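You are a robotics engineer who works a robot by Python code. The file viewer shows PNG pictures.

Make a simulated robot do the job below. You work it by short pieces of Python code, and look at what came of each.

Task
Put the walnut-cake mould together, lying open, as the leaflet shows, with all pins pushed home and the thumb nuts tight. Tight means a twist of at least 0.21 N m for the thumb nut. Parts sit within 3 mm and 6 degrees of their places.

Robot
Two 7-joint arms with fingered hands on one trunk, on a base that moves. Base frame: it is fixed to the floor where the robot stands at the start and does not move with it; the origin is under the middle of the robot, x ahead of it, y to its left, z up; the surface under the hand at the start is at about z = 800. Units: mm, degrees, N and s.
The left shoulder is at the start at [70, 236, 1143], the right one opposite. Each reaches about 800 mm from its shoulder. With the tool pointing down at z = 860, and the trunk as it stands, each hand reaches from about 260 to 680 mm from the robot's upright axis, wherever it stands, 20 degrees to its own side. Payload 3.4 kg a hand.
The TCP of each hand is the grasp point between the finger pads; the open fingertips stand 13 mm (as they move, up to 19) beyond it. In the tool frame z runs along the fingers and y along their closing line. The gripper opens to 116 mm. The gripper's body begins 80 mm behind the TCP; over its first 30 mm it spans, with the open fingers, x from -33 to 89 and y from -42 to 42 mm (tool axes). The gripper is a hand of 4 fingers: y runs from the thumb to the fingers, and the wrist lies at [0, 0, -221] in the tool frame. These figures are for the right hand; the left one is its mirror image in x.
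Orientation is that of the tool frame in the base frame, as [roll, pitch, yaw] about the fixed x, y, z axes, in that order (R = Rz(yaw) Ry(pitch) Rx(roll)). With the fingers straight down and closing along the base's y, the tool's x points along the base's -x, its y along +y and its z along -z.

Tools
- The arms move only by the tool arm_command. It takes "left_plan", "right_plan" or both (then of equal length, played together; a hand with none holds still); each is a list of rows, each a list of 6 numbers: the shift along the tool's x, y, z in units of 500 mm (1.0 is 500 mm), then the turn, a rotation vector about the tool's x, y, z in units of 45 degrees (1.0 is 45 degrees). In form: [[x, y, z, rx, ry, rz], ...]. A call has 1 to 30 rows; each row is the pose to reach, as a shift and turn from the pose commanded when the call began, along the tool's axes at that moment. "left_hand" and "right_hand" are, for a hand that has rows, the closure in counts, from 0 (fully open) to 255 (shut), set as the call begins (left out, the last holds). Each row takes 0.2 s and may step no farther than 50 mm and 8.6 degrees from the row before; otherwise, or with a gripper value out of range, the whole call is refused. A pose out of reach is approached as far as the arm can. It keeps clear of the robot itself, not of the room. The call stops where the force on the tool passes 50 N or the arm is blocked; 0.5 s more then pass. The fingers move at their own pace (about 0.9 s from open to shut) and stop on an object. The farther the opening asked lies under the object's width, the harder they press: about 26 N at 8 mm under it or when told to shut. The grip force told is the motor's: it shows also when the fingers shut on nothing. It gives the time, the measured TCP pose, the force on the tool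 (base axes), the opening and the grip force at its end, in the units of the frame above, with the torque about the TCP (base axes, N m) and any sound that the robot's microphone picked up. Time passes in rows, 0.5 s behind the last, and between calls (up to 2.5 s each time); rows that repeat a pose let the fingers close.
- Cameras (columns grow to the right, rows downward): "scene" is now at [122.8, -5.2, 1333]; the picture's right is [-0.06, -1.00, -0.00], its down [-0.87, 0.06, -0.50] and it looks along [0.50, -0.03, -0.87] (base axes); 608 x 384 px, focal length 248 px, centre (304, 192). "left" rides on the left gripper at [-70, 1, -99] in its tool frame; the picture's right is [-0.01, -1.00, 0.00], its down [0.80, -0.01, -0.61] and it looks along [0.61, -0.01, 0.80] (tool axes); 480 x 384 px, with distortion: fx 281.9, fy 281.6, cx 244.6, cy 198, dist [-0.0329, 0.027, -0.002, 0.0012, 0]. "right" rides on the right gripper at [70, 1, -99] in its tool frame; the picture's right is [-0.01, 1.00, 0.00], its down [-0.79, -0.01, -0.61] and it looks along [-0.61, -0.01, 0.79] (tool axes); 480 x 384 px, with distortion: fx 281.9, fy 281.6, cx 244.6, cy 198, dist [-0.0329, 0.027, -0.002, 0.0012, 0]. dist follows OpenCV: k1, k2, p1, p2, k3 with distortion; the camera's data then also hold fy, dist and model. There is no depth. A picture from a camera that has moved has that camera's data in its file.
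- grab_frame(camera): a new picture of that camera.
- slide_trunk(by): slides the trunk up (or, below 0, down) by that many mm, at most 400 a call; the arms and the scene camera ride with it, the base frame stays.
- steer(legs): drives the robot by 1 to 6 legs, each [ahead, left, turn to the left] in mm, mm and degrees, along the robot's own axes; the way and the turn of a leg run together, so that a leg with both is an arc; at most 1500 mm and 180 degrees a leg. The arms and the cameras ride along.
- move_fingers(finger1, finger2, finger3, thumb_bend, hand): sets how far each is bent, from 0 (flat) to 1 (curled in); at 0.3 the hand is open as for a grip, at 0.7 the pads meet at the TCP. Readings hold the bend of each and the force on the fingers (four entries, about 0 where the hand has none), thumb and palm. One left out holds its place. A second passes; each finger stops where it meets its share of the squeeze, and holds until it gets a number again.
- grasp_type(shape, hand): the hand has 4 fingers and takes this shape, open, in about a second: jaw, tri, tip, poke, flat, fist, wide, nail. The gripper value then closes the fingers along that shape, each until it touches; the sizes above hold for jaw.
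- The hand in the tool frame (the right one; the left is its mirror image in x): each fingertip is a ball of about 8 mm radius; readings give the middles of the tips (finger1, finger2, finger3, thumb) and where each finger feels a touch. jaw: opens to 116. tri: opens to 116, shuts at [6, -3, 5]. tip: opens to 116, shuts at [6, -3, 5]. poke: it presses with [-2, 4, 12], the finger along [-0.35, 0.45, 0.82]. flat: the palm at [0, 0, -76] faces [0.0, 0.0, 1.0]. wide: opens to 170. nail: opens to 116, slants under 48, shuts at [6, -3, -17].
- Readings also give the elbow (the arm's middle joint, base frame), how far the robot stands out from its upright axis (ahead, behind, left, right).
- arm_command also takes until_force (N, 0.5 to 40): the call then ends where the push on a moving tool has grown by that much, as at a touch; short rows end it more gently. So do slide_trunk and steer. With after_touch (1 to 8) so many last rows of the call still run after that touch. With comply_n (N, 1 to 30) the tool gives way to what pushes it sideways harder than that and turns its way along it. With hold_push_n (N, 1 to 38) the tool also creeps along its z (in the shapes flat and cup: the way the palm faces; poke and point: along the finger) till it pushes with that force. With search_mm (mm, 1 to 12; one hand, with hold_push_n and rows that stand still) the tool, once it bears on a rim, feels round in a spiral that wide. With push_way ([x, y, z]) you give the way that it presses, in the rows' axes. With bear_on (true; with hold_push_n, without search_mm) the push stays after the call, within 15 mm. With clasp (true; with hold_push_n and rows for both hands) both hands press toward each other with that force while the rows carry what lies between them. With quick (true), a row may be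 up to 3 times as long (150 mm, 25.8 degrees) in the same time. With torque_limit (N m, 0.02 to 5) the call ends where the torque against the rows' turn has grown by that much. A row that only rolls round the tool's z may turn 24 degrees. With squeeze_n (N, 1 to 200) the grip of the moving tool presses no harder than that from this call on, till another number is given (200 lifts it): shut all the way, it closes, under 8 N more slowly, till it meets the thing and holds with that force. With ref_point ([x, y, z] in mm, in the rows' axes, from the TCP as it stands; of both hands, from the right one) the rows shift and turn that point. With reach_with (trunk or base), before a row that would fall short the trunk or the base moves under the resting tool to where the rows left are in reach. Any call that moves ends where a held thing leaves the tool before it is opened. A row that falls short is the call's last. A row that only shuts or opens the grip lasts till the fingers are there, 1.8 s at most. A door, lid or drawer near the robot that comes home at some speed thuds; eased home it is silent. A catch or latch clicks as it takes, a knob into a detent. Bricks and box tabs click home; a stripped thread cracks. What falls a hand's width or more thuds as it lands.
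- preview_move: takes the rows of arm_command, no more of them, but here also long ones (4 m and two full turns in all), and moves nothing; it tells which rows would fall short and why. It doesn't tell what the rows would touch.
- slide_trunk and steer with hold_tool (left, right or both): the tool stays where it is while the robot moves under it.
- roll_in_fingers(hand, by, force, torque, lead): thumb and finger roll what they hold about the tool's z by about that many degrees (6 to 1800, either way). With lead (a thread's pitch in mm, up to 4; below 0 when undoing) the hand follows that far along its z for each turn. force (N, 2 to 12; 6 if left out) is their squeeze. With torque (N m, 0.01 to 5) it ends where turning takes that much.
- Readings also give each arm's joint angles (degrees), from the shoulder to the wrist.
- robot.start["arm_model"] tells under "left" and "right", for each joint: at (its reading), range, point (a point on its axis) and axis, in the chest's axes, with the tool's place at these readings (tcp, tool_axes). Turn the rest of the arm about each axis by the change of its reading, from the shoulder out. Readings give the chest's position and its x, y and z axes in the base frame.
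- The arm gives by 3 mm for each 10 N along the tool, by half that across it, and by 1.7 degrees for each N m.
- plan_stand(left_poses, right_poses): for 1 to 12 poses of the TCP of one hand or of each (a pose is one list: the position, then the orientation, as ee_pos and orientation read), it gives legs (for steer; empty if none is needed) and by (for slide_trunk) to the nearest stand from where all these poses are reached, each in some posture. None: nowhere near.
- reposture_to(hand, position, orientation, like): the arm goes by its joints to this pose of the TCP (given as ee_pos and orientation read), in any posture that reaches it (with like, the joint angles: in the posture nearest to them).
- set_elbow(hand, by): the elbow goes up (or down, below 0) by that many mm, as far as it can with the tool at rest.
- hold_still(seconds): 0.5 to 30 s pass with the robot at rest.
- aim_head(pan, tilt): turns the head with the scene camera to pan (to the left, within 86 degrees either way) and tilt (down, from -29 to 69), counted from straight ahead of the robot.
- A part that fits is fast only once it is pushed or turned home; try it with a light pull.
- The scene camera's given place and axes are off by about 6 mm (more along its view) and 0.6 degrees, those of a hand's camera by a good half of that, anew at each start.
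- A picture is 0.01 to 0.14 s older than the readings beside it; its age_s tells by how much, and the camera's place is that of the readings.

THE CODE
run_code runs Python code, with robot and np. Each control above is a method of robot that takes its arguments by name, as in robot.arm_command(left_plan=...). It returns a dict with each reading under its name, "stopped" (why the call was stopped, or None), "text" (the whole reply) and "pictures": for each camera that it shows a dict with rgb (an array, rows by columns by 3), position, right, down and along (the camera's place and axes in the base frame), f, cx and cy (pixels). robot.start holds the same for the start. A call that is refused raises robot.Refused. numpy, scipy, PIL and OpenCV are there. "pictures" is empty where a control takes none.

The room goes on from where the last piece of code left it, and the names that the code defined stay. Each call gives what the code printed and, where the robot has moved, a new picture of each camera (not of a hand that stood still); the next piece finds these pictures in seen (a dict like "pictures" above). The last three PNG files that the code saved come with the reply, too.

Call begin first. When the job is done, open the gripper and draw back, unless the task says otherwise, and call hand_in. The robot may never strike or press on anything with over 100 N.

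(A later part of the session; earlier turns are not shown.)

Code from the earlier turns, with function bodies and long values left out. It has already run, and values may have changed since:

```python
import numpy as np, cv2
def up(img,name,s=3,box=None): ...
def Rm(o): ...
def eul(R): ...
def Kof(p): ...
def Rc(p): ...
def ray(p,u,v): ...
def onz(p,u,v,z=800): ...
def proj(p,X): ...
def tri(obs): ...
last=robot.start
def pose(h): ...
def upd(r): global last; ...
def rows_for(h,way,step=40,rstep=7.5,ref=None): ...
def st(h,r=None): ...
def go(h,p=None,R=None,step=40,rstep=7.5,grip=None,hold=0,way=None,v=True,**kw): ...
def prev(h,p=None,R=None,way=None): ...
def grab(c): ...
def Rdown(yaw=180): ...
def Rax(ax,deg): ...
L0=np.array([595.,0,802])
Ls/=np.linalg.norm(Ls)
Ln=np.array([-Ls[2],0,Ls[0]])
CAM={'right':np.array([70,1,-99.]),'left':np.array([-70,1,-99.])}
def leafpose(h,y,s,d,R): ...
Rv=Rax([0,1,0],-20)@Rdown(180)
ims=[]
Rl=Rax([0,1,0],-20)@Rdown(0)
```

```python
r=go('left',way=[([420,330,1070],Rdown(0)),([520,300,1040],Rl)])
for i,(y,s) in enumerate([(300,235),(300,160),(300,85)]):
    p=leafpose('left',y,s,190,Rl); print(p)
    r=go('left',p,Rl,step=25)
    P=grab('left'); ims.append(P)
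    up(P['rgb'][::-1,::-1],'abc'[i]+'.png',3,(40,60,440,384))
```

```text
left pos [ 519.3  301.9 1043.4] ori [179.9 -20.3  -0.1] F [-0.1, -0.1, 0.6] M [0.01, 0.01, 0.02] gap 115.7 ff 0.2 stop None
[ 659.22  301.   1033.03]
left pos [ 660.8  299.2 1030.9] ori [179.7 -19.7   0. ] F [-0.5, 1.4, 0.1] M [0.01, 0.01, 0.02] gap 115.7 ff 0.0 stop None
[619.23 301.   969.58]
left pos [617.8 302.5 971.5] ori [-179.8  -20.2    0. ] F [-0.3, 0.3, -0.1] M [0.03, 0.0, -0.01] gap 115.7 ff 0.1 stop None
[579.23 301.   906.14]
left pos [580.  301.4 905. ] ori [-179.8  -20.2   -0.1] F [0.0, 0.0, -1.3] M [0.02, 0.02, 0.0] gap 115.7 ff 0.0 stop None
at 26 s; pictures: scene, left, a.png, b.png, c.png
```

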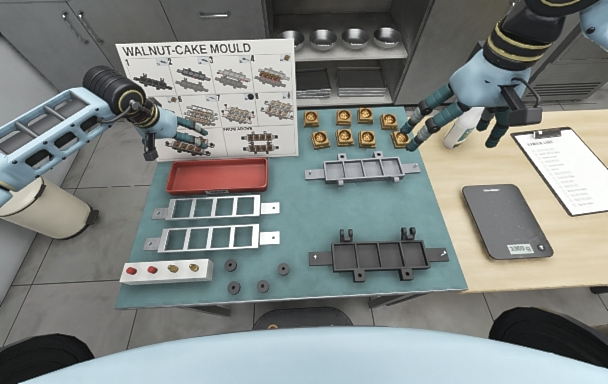

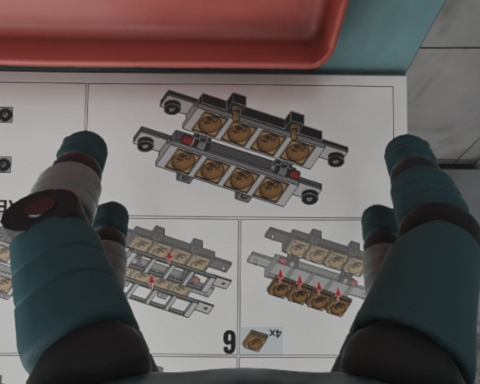

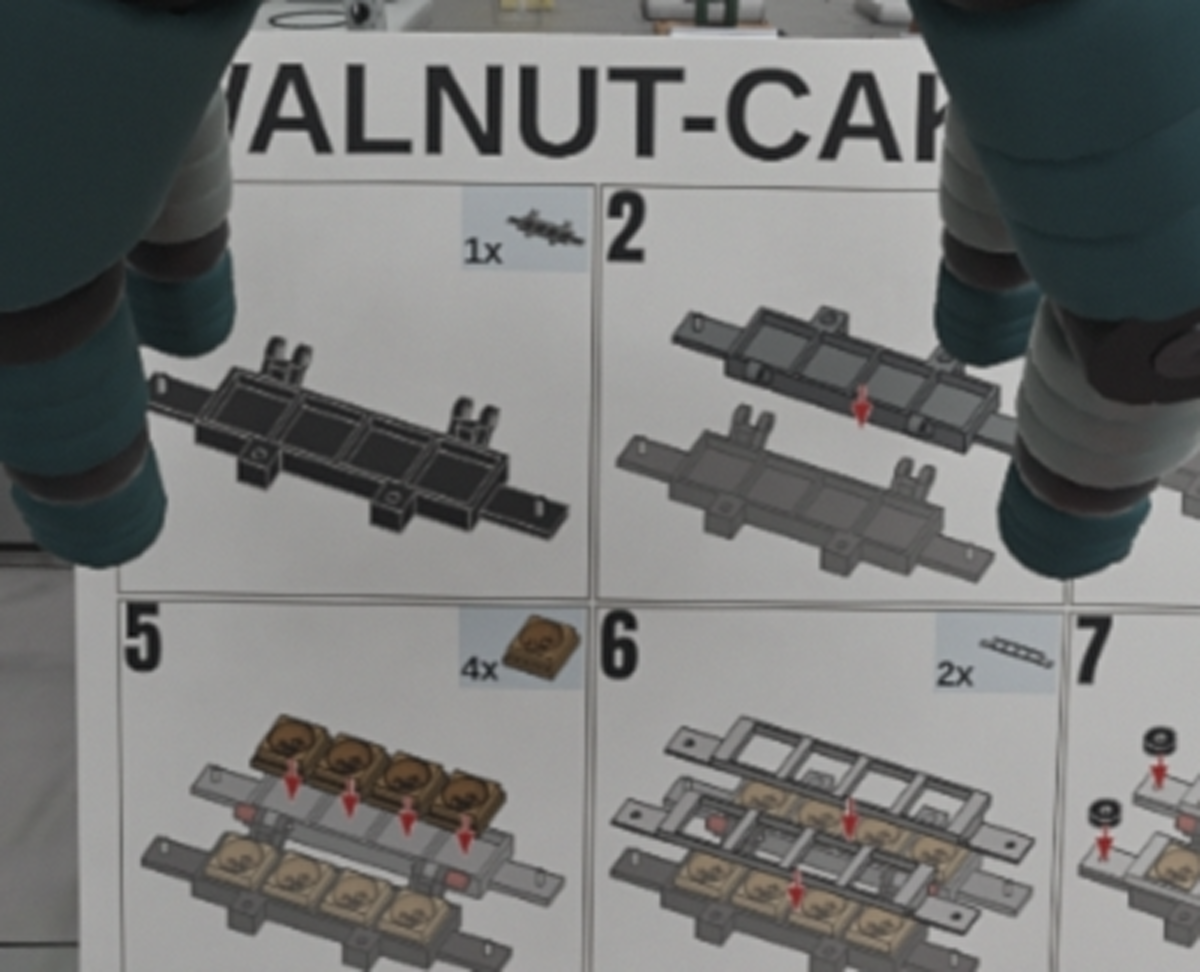

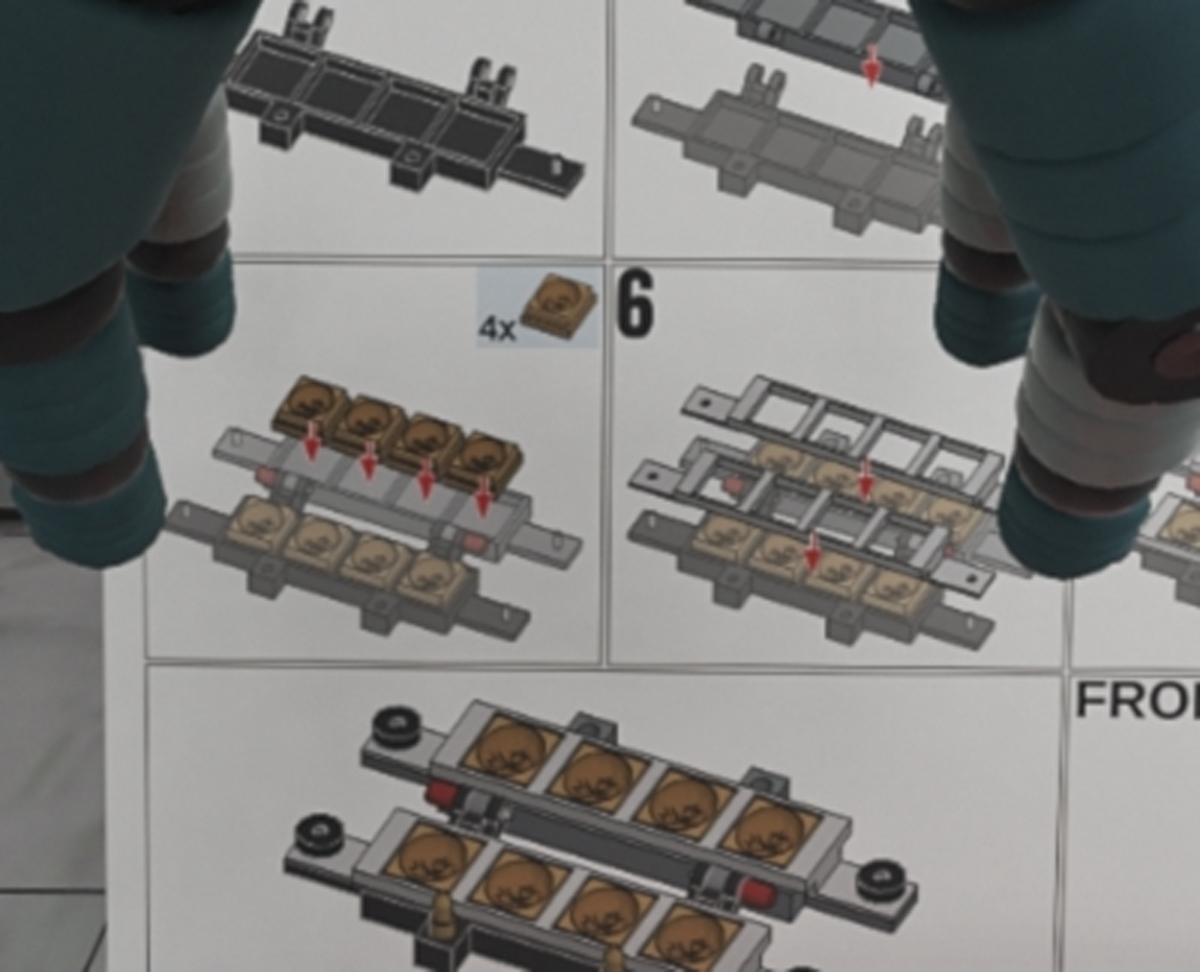

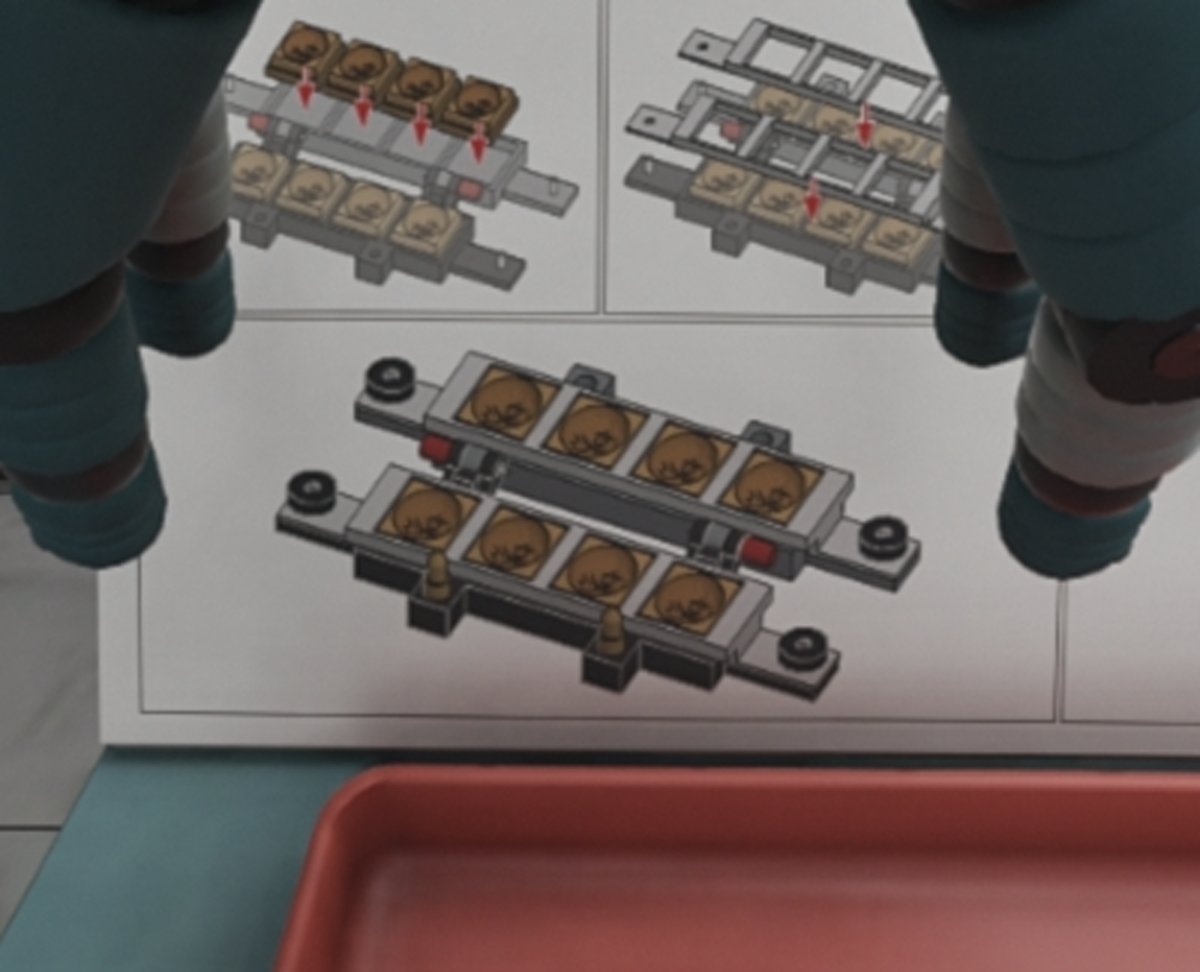

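```python
V={}
def snap(h,name,s=3,fn='a.png',flip=False):
    P=grab(h); P=dict(P); P['tcp']=np.array(last[h+'_ee_pos']); P['ori']=np.array(last[h+'_orientation']); P['hand']=h
    V[name]=P
    if fn: up(P['rgb'][::-1,::-1] if flip else P['rgb'],fn,s)
    return P
ALONG={'right':np.array([-0.61,0,0.79]),'left':np.array([0.61,0,0.79])}
def lookpose(h,target,d,R):
    a=R@ALONG[h]; a/=np.linalg.norm(a)
    return np.array(target,float)-a*d-R@CAM[h]
r=go('left',way=[([520,300,1000],Rl),([440,300,1000],Rdown(-45))])
r=go('left',[340,280,930],Rdown(-90))
snap('left','L1')
r=go('left',[280,230,920],Rdown(180))
snap('left','L2',fn='b.png')
R=Rax([0,1,0],-35)@Rdown(180)
p=lookpose('left',[380,225,810],290,R); print(p)
r=go('left',p,R)
snap('left','L3',fn='c.png');
```

```text
left pos [ 440.4  298.4 1001.5] ori [179.8   0.1 -44.7] F [-0.8, 0.3, 0.6] M [-0.01, -0.03, -0.03] gap 115.7 ff 0.0 stop None
left pos [339.9 279.5 930.5] ori [-179.6    0.1  -90. ] F [-0.8, 0.1, -0.1] M [0.01, -0.01, -0.03] gap 115.7 ff 0.0 stop None
left pos [293.8 242.9 921.1] ori [ 180.    -0.2 -159.5] F [-0.2, 0.4, -0.2] M [0.03, 0.0, 0.0] gap 115.7 ff 0.0 stop None
[392.97 224.   978.44]
left pos [299.7 241.9 921.9] ori [-179.6    0.6 -160.1] F [0.2, -0.3, 0.1] M [0.02, 0.02, -0.01] gap 115.7 ff 0.1 stop None
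at 33 s; pictures: scene, left, a.png, b.png, c.png
```

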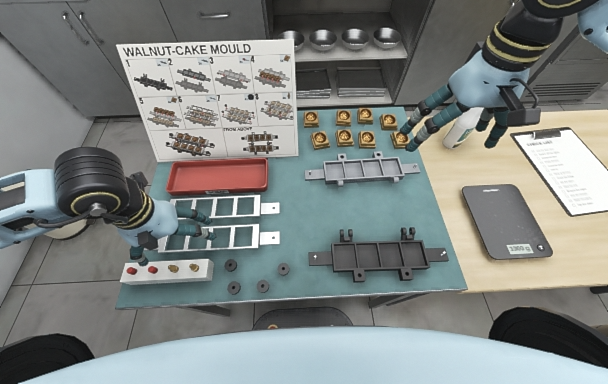

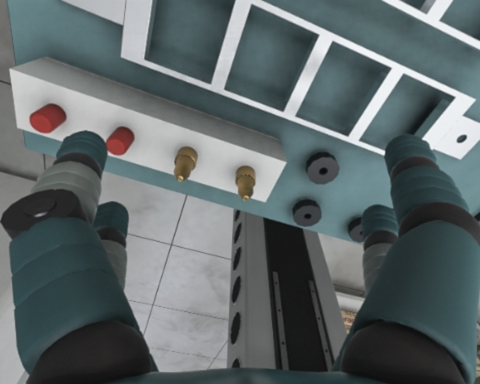

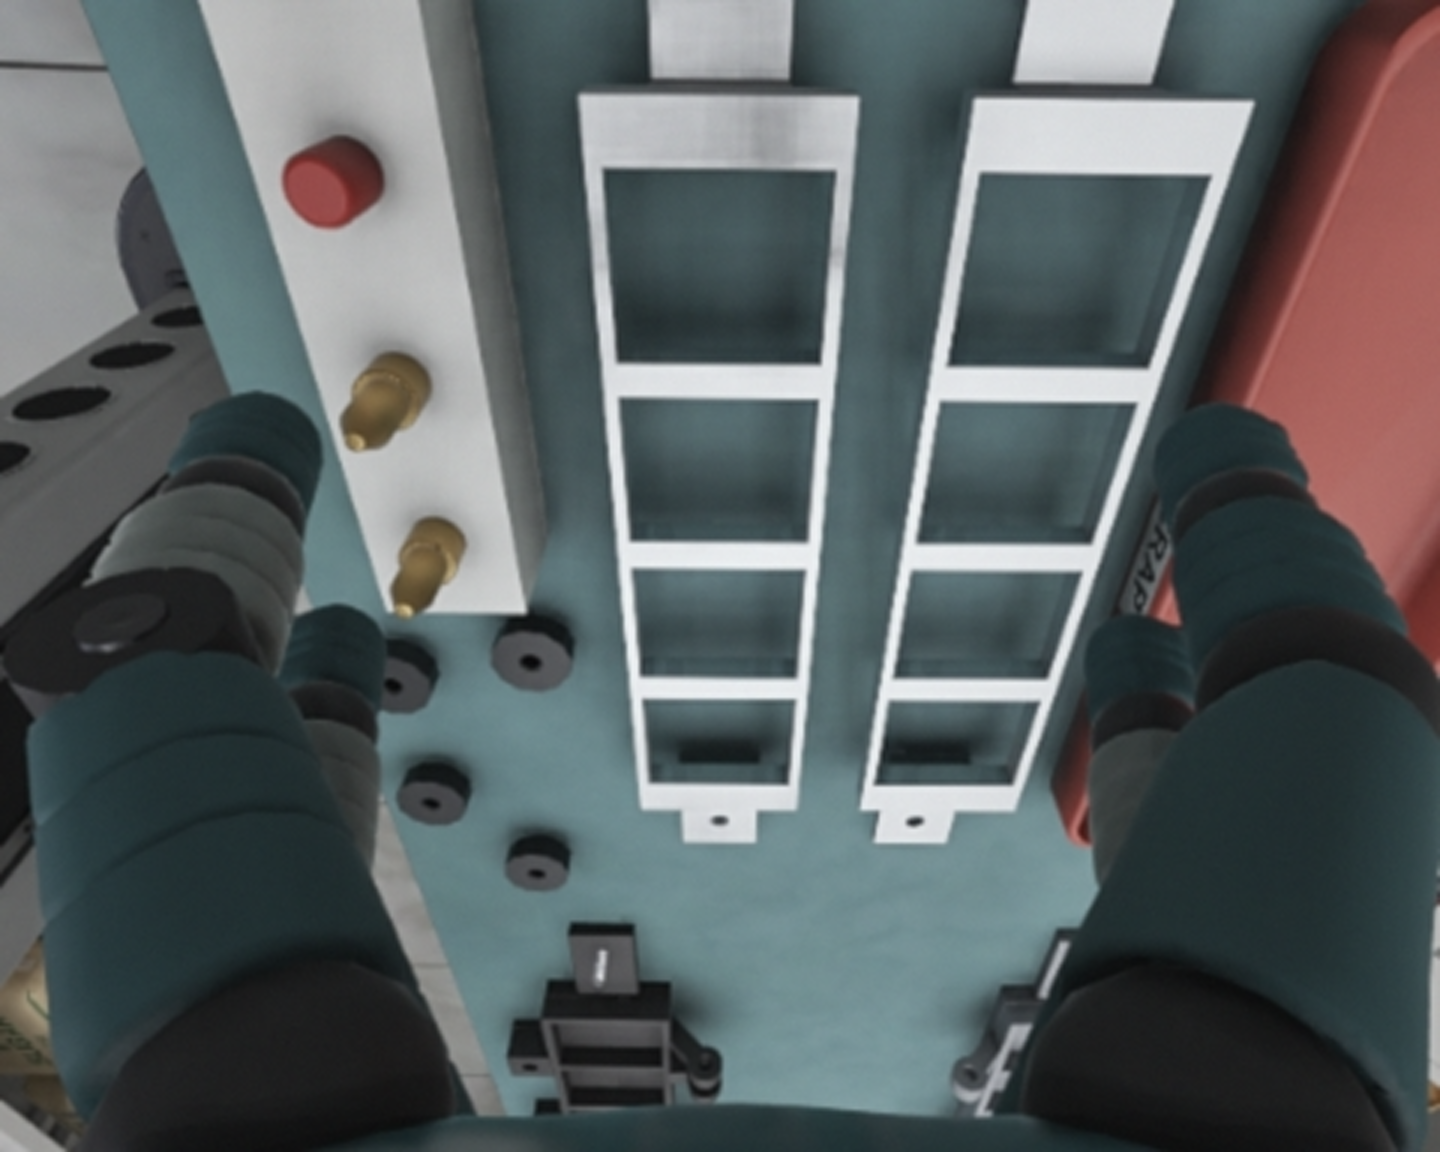

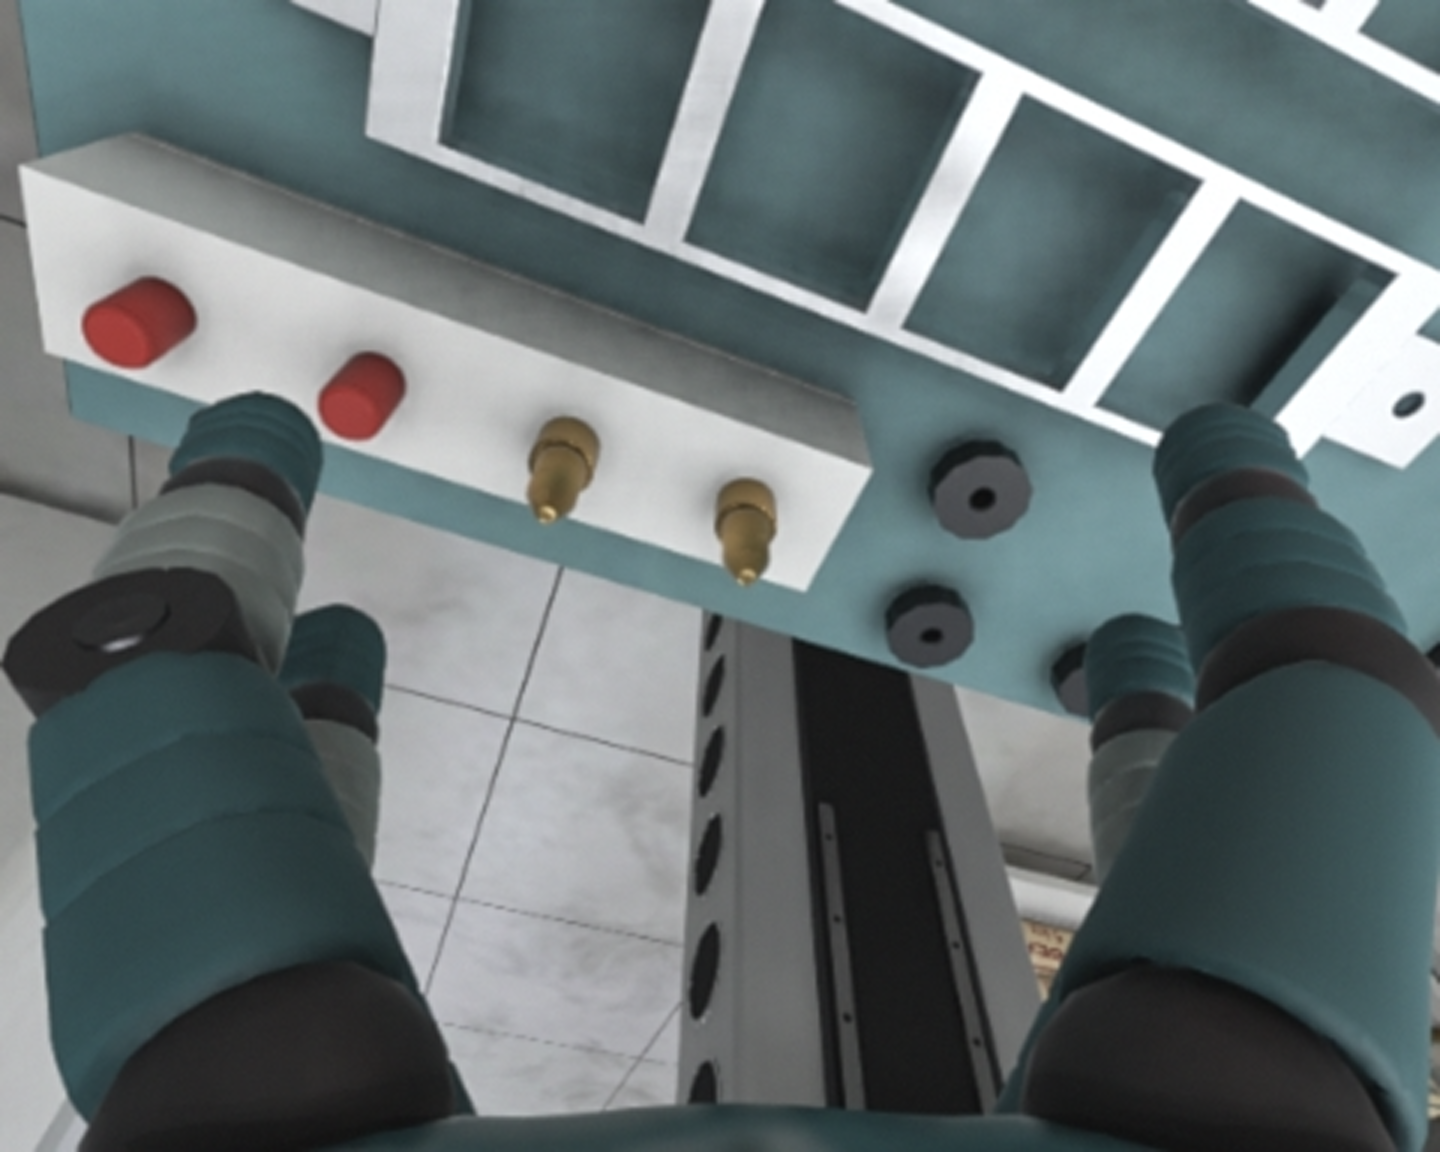

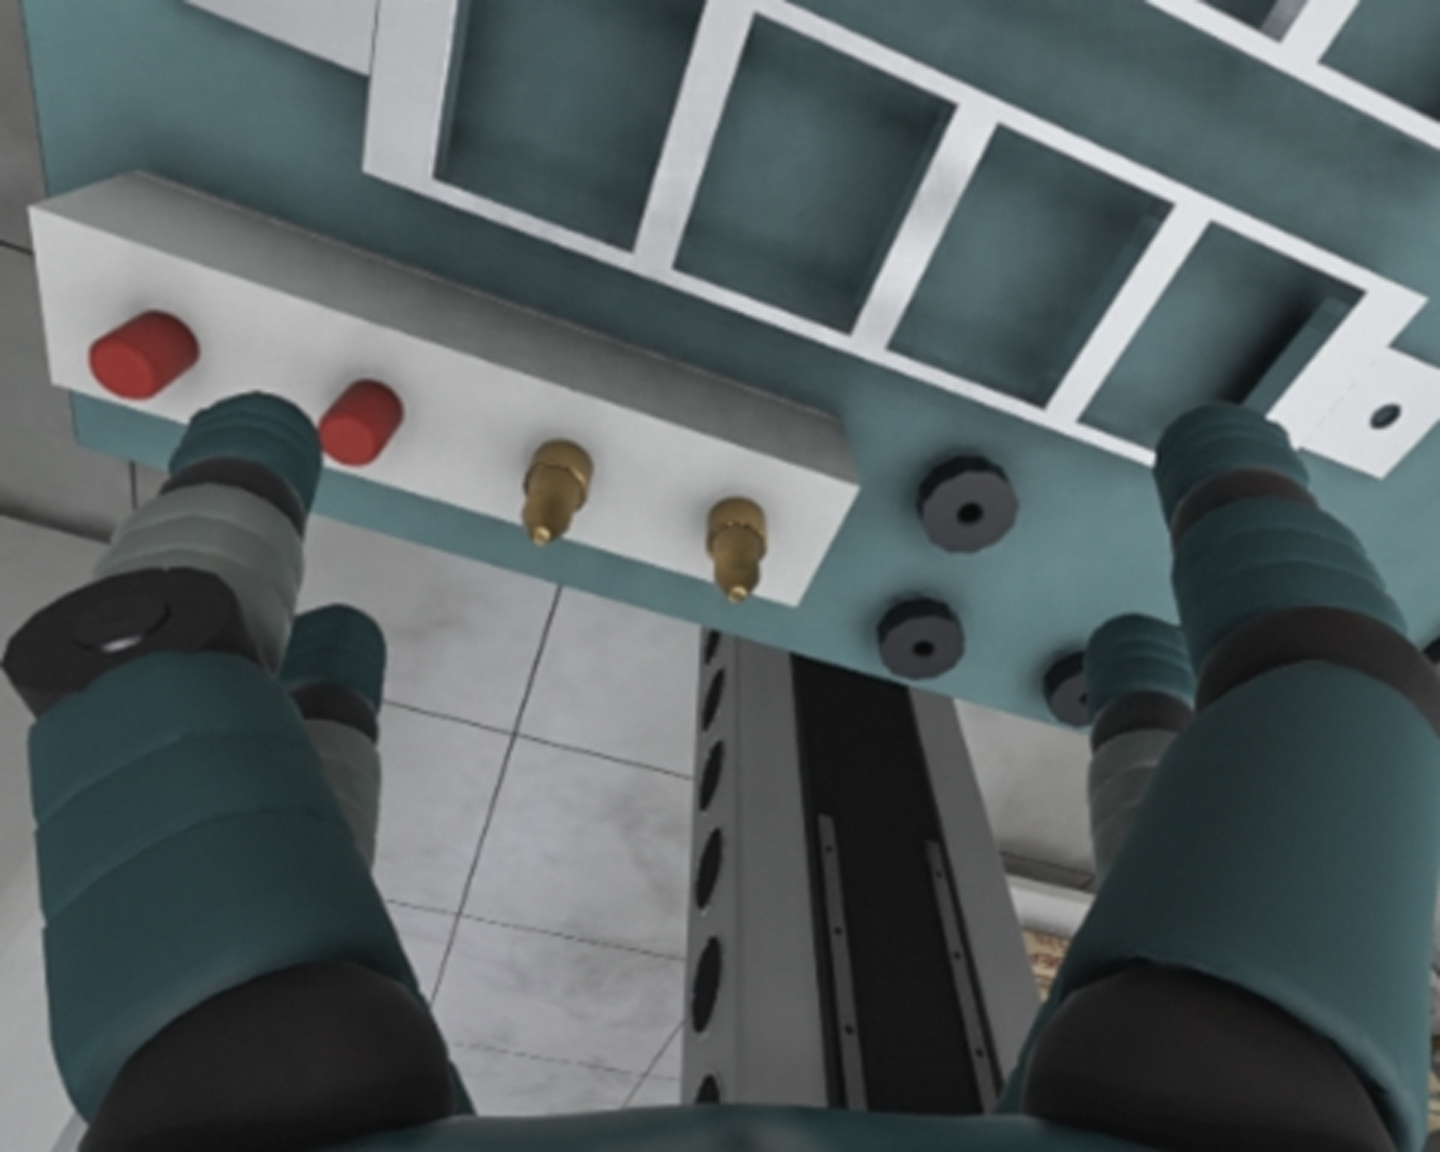

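```python
print(last['text']); print([k for k in last.keys()])
```

```text
t: 33.2
left_ee_pos: [299.7, 241.9, 921.9]
left_orientation: [-179.6, 0.6, -160.1]
left_wrist_force: [0.2, -0.3, 0.1]
left_moment: [0.02, 0.02, -0.01]
left_finger_gap: 115.7
left_finger_force: 0.1
left_shape: jaw
left_bend: [0.3, 0.3, 0.3, 0.3]
left_finger forces: [0.0, 0.0, 0.0, 0.0, 0.0, 0.0]
left_fingertips: [[-18.7, 66.0, 4.3], [19.3, 66.3, 4.5], [19.4, -66.1, 5.1], [-19.4, -66.6, 4.9]]
left_joint angles: [54.5, 79.8, -71.2, 143.8, -107.3, 84.8, -6.4]
left_elbow: [133.7, 499.8, 1178.5]
left hand out of reach, approached as far as the arm can: row 1 (row 1: joint 4 at its end (1 is at the shoulder); short by 14.0 mm and 5.0 degrees)
right_ee_pos: [399.4, -261.4, 1088.3]
right_orientation: [179.7, 0.0, -179.8]
right_wrist_force: [-0.5, 0.6, -0.2]
right_moment: [0.01, -0.01, 0.01]
right_finger_gap: 115.9
right_finger_force: 0.0
right_shape: jaw
right_bend: [0.3, 0.3, 0.3, 0.3]
right_finger forces: [0.1, 0.0, 0.0, 0.0, 0.0, 0.1]
right_fingertips: [[19.1, 66.0, 5.0], [-18.8, 66.3, 4.5], [-18.9, -65.7, 4.6], [18.8, -65.9, 4.4]]
right_joint angles: [87.5, 67.2, -68.7, 119.3, 98.6, -106.7, -36.9]
right_elbow: [198.8, -475.3, 1220.1]
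left joints allow a turn about the tool's z of: [160.0, -180.0]
trunk travel left (down, up): [-719.0, 221.0]
robot x, y, heading: [-1.7, 3.2, 0.1]
stands out: [449.0, 263.0, 564.0, 548.0]
chest position: [1.8, -0.3, 1213.1]
chest axes: [[1.0, 0.0, -0.002], [0.0, 1.0, 0.0], [0.002, 0.0, 1.0]]
head pan, tilt: [-3.6, 60.0]
['stopped', 'text', 't', 'left_ee_pos', 'left_orientation', 'left_wrist_force', 'left_moment', 'left_finger_gap', 'left_finger_force', 'left_shape', 'left_bend', 'left_finger forces', 'left_fingertips', 'left_joint angles', 'left_elbow', 'left hand out of reach, approached as far as the arm can', 'right_ee_pos', 'right_orientation', 'right_wrist_force', 'right_moment', 'right_finger_gap', 'right_finger_force', 'right_shape', 'right_bend', 'right_finger forces', 'right_fingertips', 'right_joint angles', 'right_elbow', "left joints allow a turn about the tool's z of", 'trunk travel left (down, up)', 'robot x, y, heading', 'stands out', 'chest position', 'chest axes', 'head pan, tilt', 'pictures']
at 33 s; pictures: none, as the robot has not moved
```

```python
STD=set(robot.start.keys())|{"left joints allow a turn about the tool's z of","right joints allow a turn about the tool's z of"}
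def extra(r):
    for l in r['text'].split('\n'):
        k=l.split(':')[0]
        if k not in STD: print('  >>',l)
def st(h,r=None):
    r=r or last
    print(h,'t',r['t'],'pos',np.array(r[h+'_ee_pos']),'ori',np.array(r[h+'_orientation']),'F',r[h+'_wrist_force'],'M',r[h+'_moment'],'gap',r[h+'_finger_gap'],'ff',r[h+'_finger_force'],('STOP '+str(r['stopped'])) if r.get('stopped') else '')
    extra(r)
r=upd(robot.slide_trunk(by=70)); st('left')
r=go('left',[360,230,990],Rdown(-150))
R=Rax([0,1,0],-30)@Rdown(180)
p=lookpose('left',[380,225,810],300,R); print(p)
r=go('left',p,R)
snap('left','L3',fn='a.png')
R=Rax([0,1,0],-25)@Rdown(180)
p=lookpose('left',[290,150,810],260,R); print(p)
r=go('left',p,R)
snap('left','L4',fn='b.png');
print(last['left_joint angles'])
```

```text
left t 34.8 pos [300.4 242.9 992.9] ori [-179.6    0.6 -160.1] F [-0.5, 0.2, -0.1] M [0.02, 0.0, -0.01] gap 115.7 ff 0.1 
left t 35.7 pos [358.8 227.7 989.8] ori [ 179.7    0.1 -150.1] F [0.8, -0.4, 0.8] M [0.01, 0.01, -0.03] gap 115.7 ff 0.0 
[408.94 224.   986.58]
left t 37.3 pos [410.5 224.1 987.7] ori [ 179.9   30.2 -179.8] F [-0.1, 0.4, -0.4] M [0.02, 0.01, -0.01] gap 115.7 ff 0.0 
[325.44 149.   944.36]
left t 38.1 pos [370.1 184.5 963. ] ori [179.9  27.5 179.8] F [0.1, -0.4, -0.6] M [0.01, 0.03, 0.0] gap 115.7 ff 0.0 
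  >> left hand out of reach, approached as far as the arm can: row 3 (row 3: joint 4 at its end (1 is at the shoulder); short by 32.0 mm and 1.0 degrees)
[53.8, 66.7, -85.5, 144.2, -149.3, 80.0, -7.9]
at 38 s; pictures: scene, right, left, a.png, b.png
```

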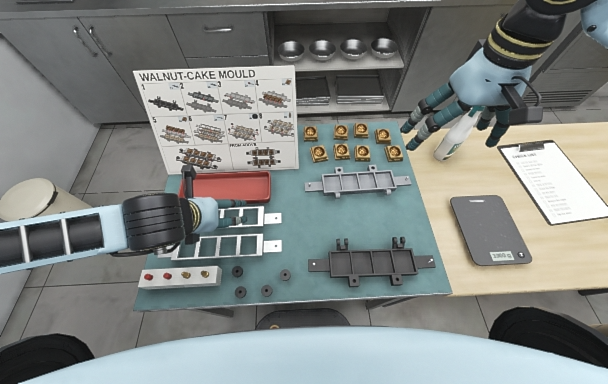

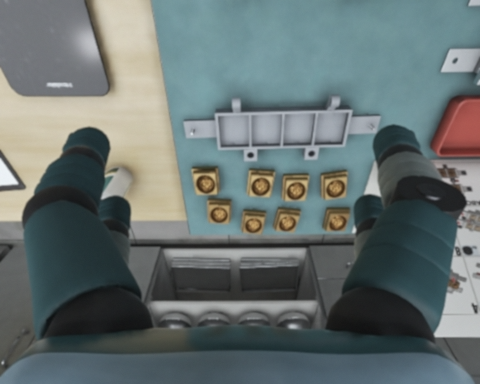

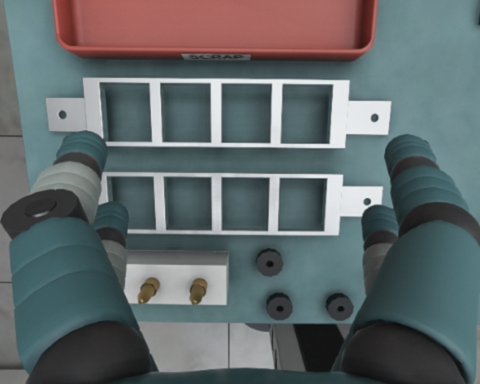

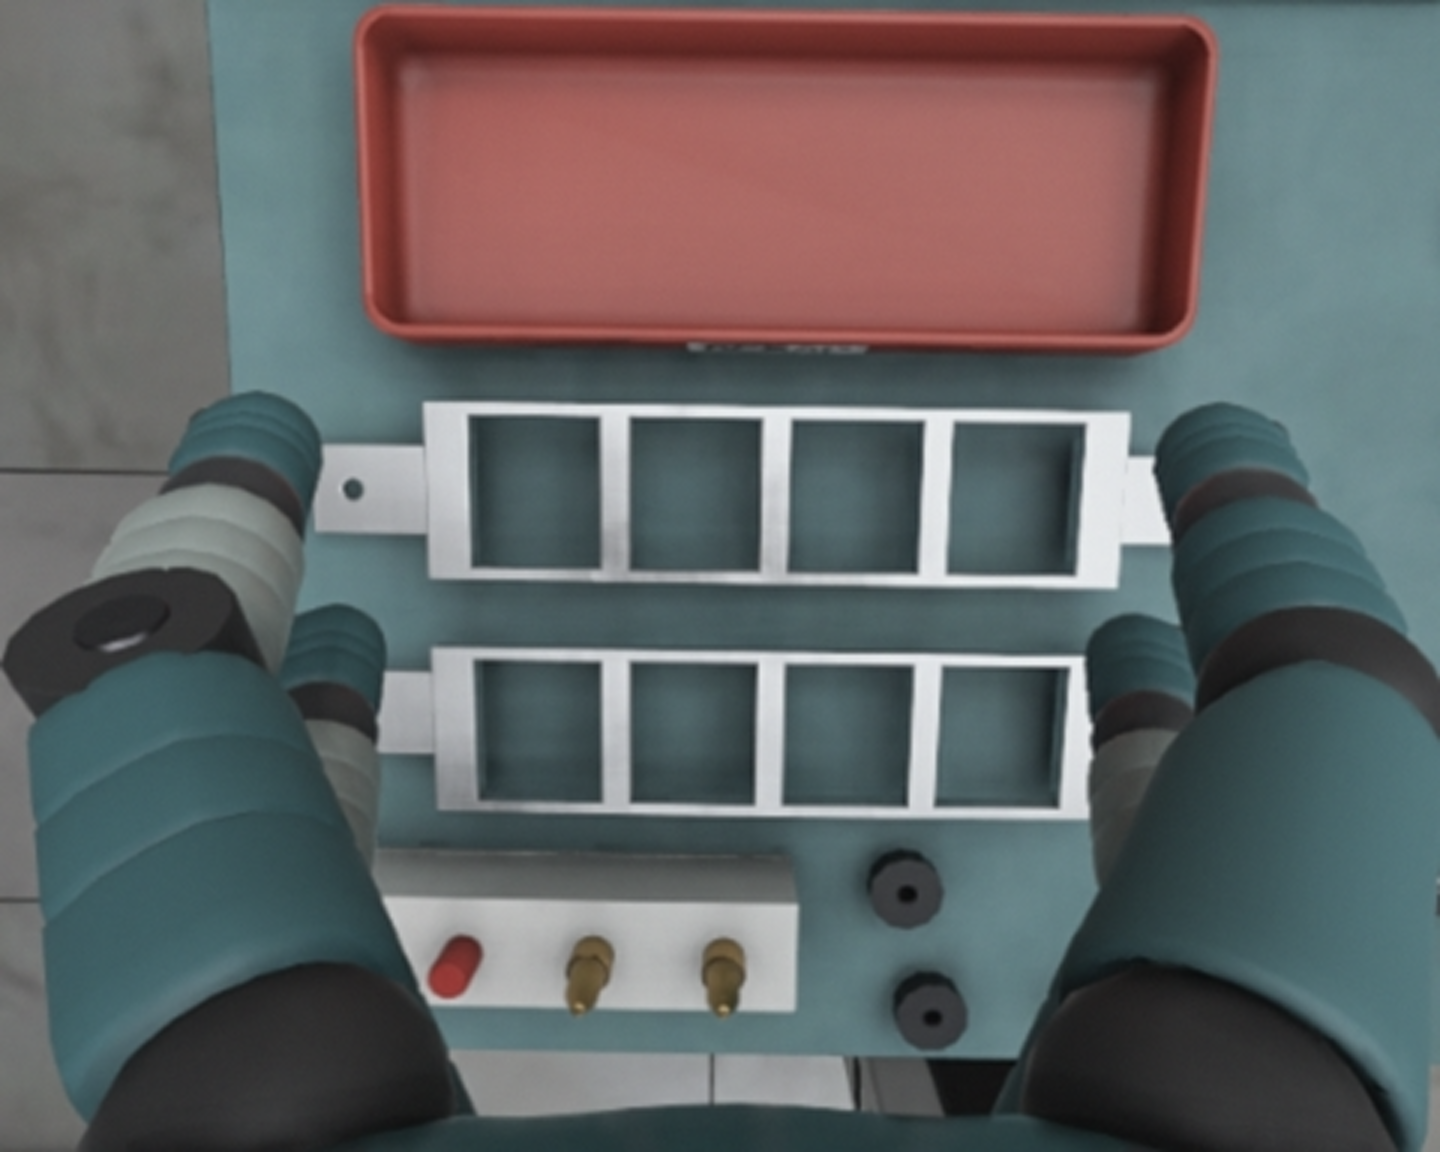

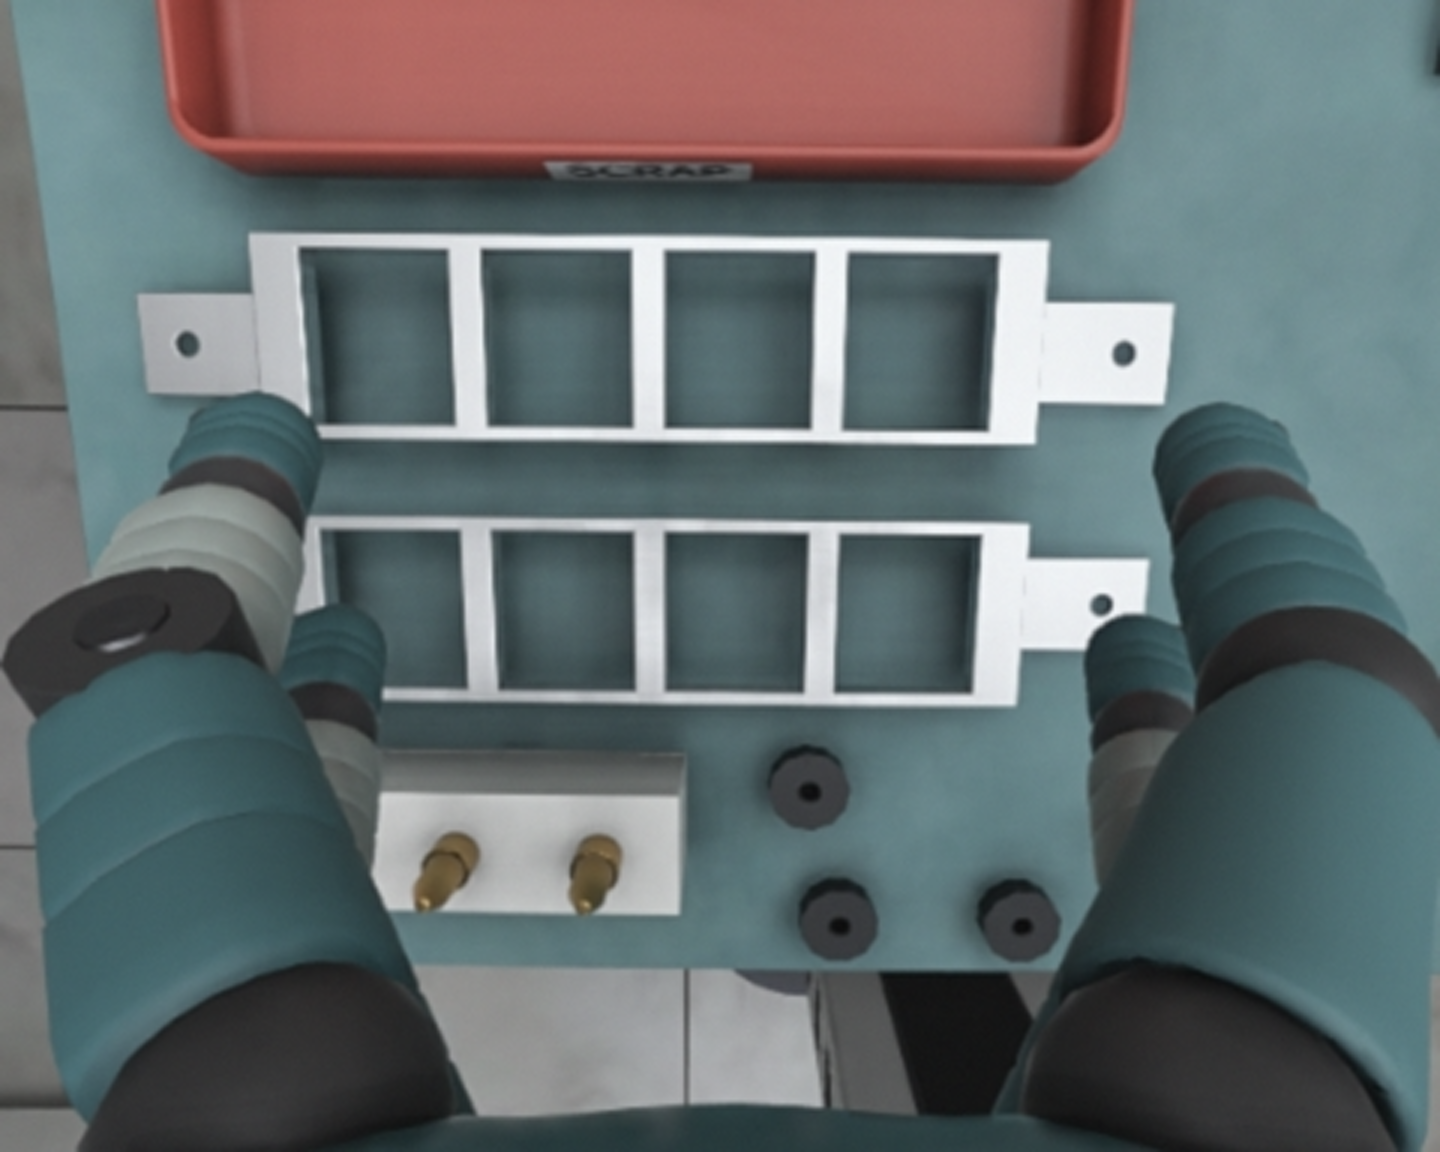

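```python
r=go('left',[380,330,1020],Rdown(-120))
R=Rdown(90)
p=lookpose('right',[330,-230,810],290,R); print(p)
prev('right',p,R)
r=go('right',p,R)
snap('right','R1',fn='a.png')
print(last['right_joint angles'])
R=Rax([0,1,0],-15)@Rdown(0)
p=lookpose('right',[290,-200,810],260,R); print(p)
prev('right',p,R)
```

```text
left t 40.5 pos [ 377.1  333.4 1023. ] ori [-179.9   -0.3 -120.1] F [0.1, 0.6, 0.3] M [-0.02, 0.01, -0.03] gap 115.7 ff 0.1 
[ 329.   -122.76  940.54]
every row is in reach
right fingertips at the last pose, as now bent (base frame): [[397.0, -103.0, 935.0], [397.0, -141.0, 935.0], [265.0, -141.0, 935.0], [265.0, -103.0, 935.0]]
right t 43.5 pos [ 330.4 -120.4  940.7] ori [179.7   0.4  89.7] F [-0.2, 0.6, 0.5] M [0.0, 0.02, -0.01] gap 115.9 ff 0.2 
[63.4, 46.6, -88.4, 127.6, 64.2, -87.4, 81.8]
[ 348.23 -199.    936.16]
every row is in reach
right fingertips at the last pose, as now bent (base frame): [[368.0, -267.0, 935.0], [332.0, -267.0, 925.0], [332.0, -135.0, 926.0], [368.0, -135.0, 936.0]]
at 44 s; pictures: scene, right, left, a.png
```

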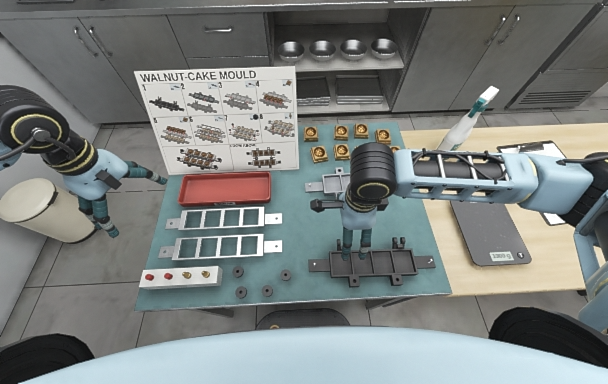

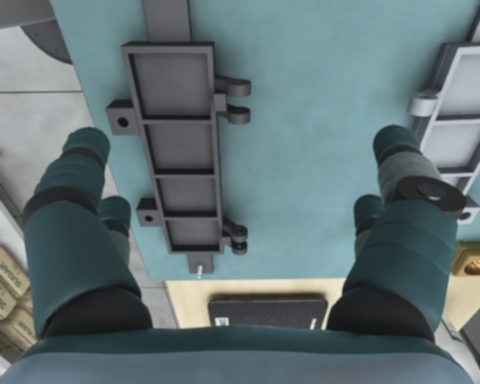

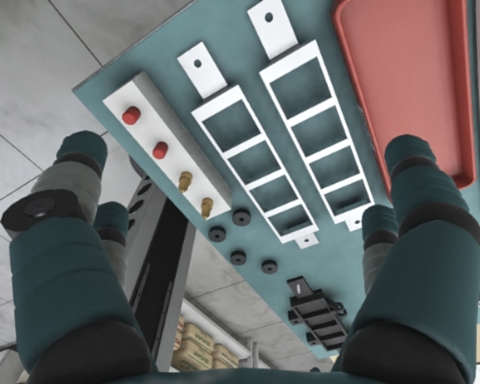

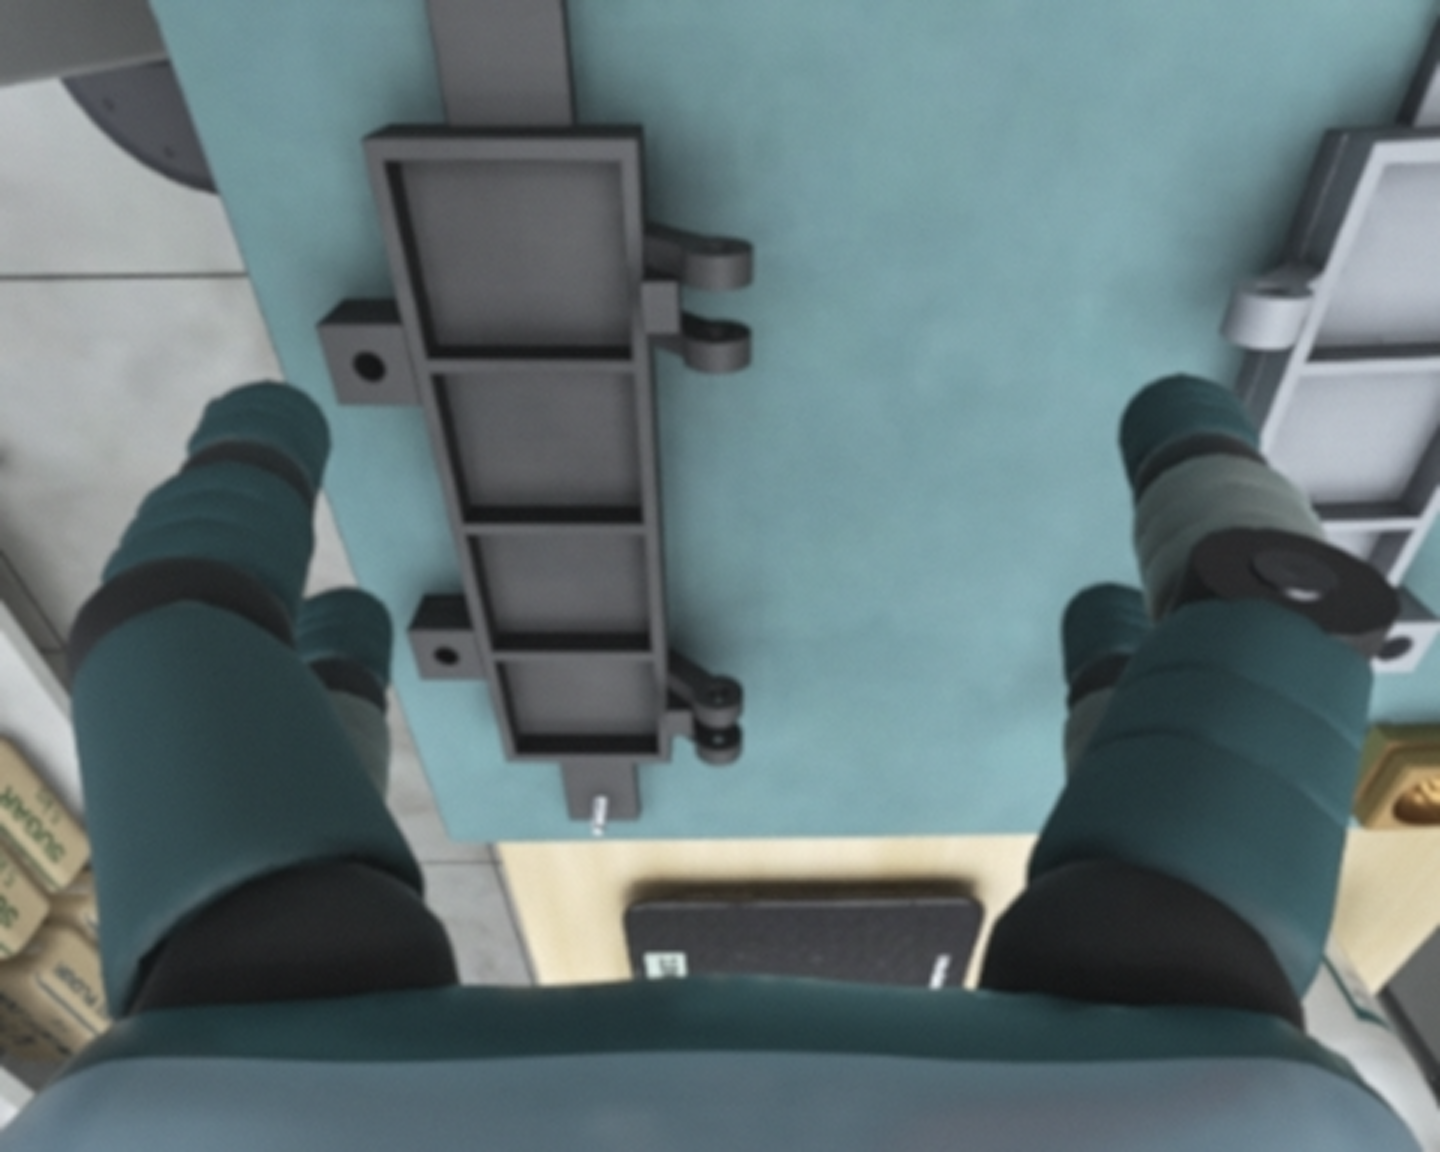

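```python
V['L5']=dict(seen['left'],tcp=np.array(last['left_ee_pos']),ori=np.array(last['left_orientation']),hand='left')
r=go('right',p,R)
snap('right','R2',fn='a.png'); print(last['right_joint angles'])
R=Rax([0,1,0],-25)@Rdown(10)
p=lookpose('right',[530,-200,810],270,R); print(p)
r=go('right',p,R)
snap('right','R3',fn='b.png'); print(last['right_joint angles'])
R=Rdown(90)
p=lookpose('right',[520,-220,810],290,R); print(p)
r=go('right',p,R)
snap('right','R4',fn='c.png'); print(last['right_joint angles'])
```

```text
right t 46.7 pos [ 349.5 -201.5  934.4] ori [-179.7  -14.7    0. ] F [-0.1, 0.4, -0.3] M [0.01, -0.01, -0.04] gap 115.9 ff 0.1 
[49.2, 68.0, -79.4, 138.8, 45.2, -78.4, 163.5]
[ 566.17 -182.52  953.43]
right t 48.4 pos [ 564.2 -183.1  954.5] ori [175.3 -24.2  11.1] F [-0.2, 0.1, 0.7] M [-0.02, 0.0, 0.01] gap 115.9 ff 0.0 
[61.5, 44.1, -75.8, 98.4, 48.7, -72.1, 136.1]
[ 519.   -112.76  940.54]
right t 51.3 pos [ 520.3 -111.   941.7] ori [179.4   0.   90.2] F [1.0, -0.2, -0.3] M [-0.01, 0.02, 0.0] gap 115.9 ff 0.1 
[71.6, 27.6, -85.0, 80.8, 74.0, -83.5, 53.3]
at 51 s; pictures: scene, right, a.png, b.png, c.png
```

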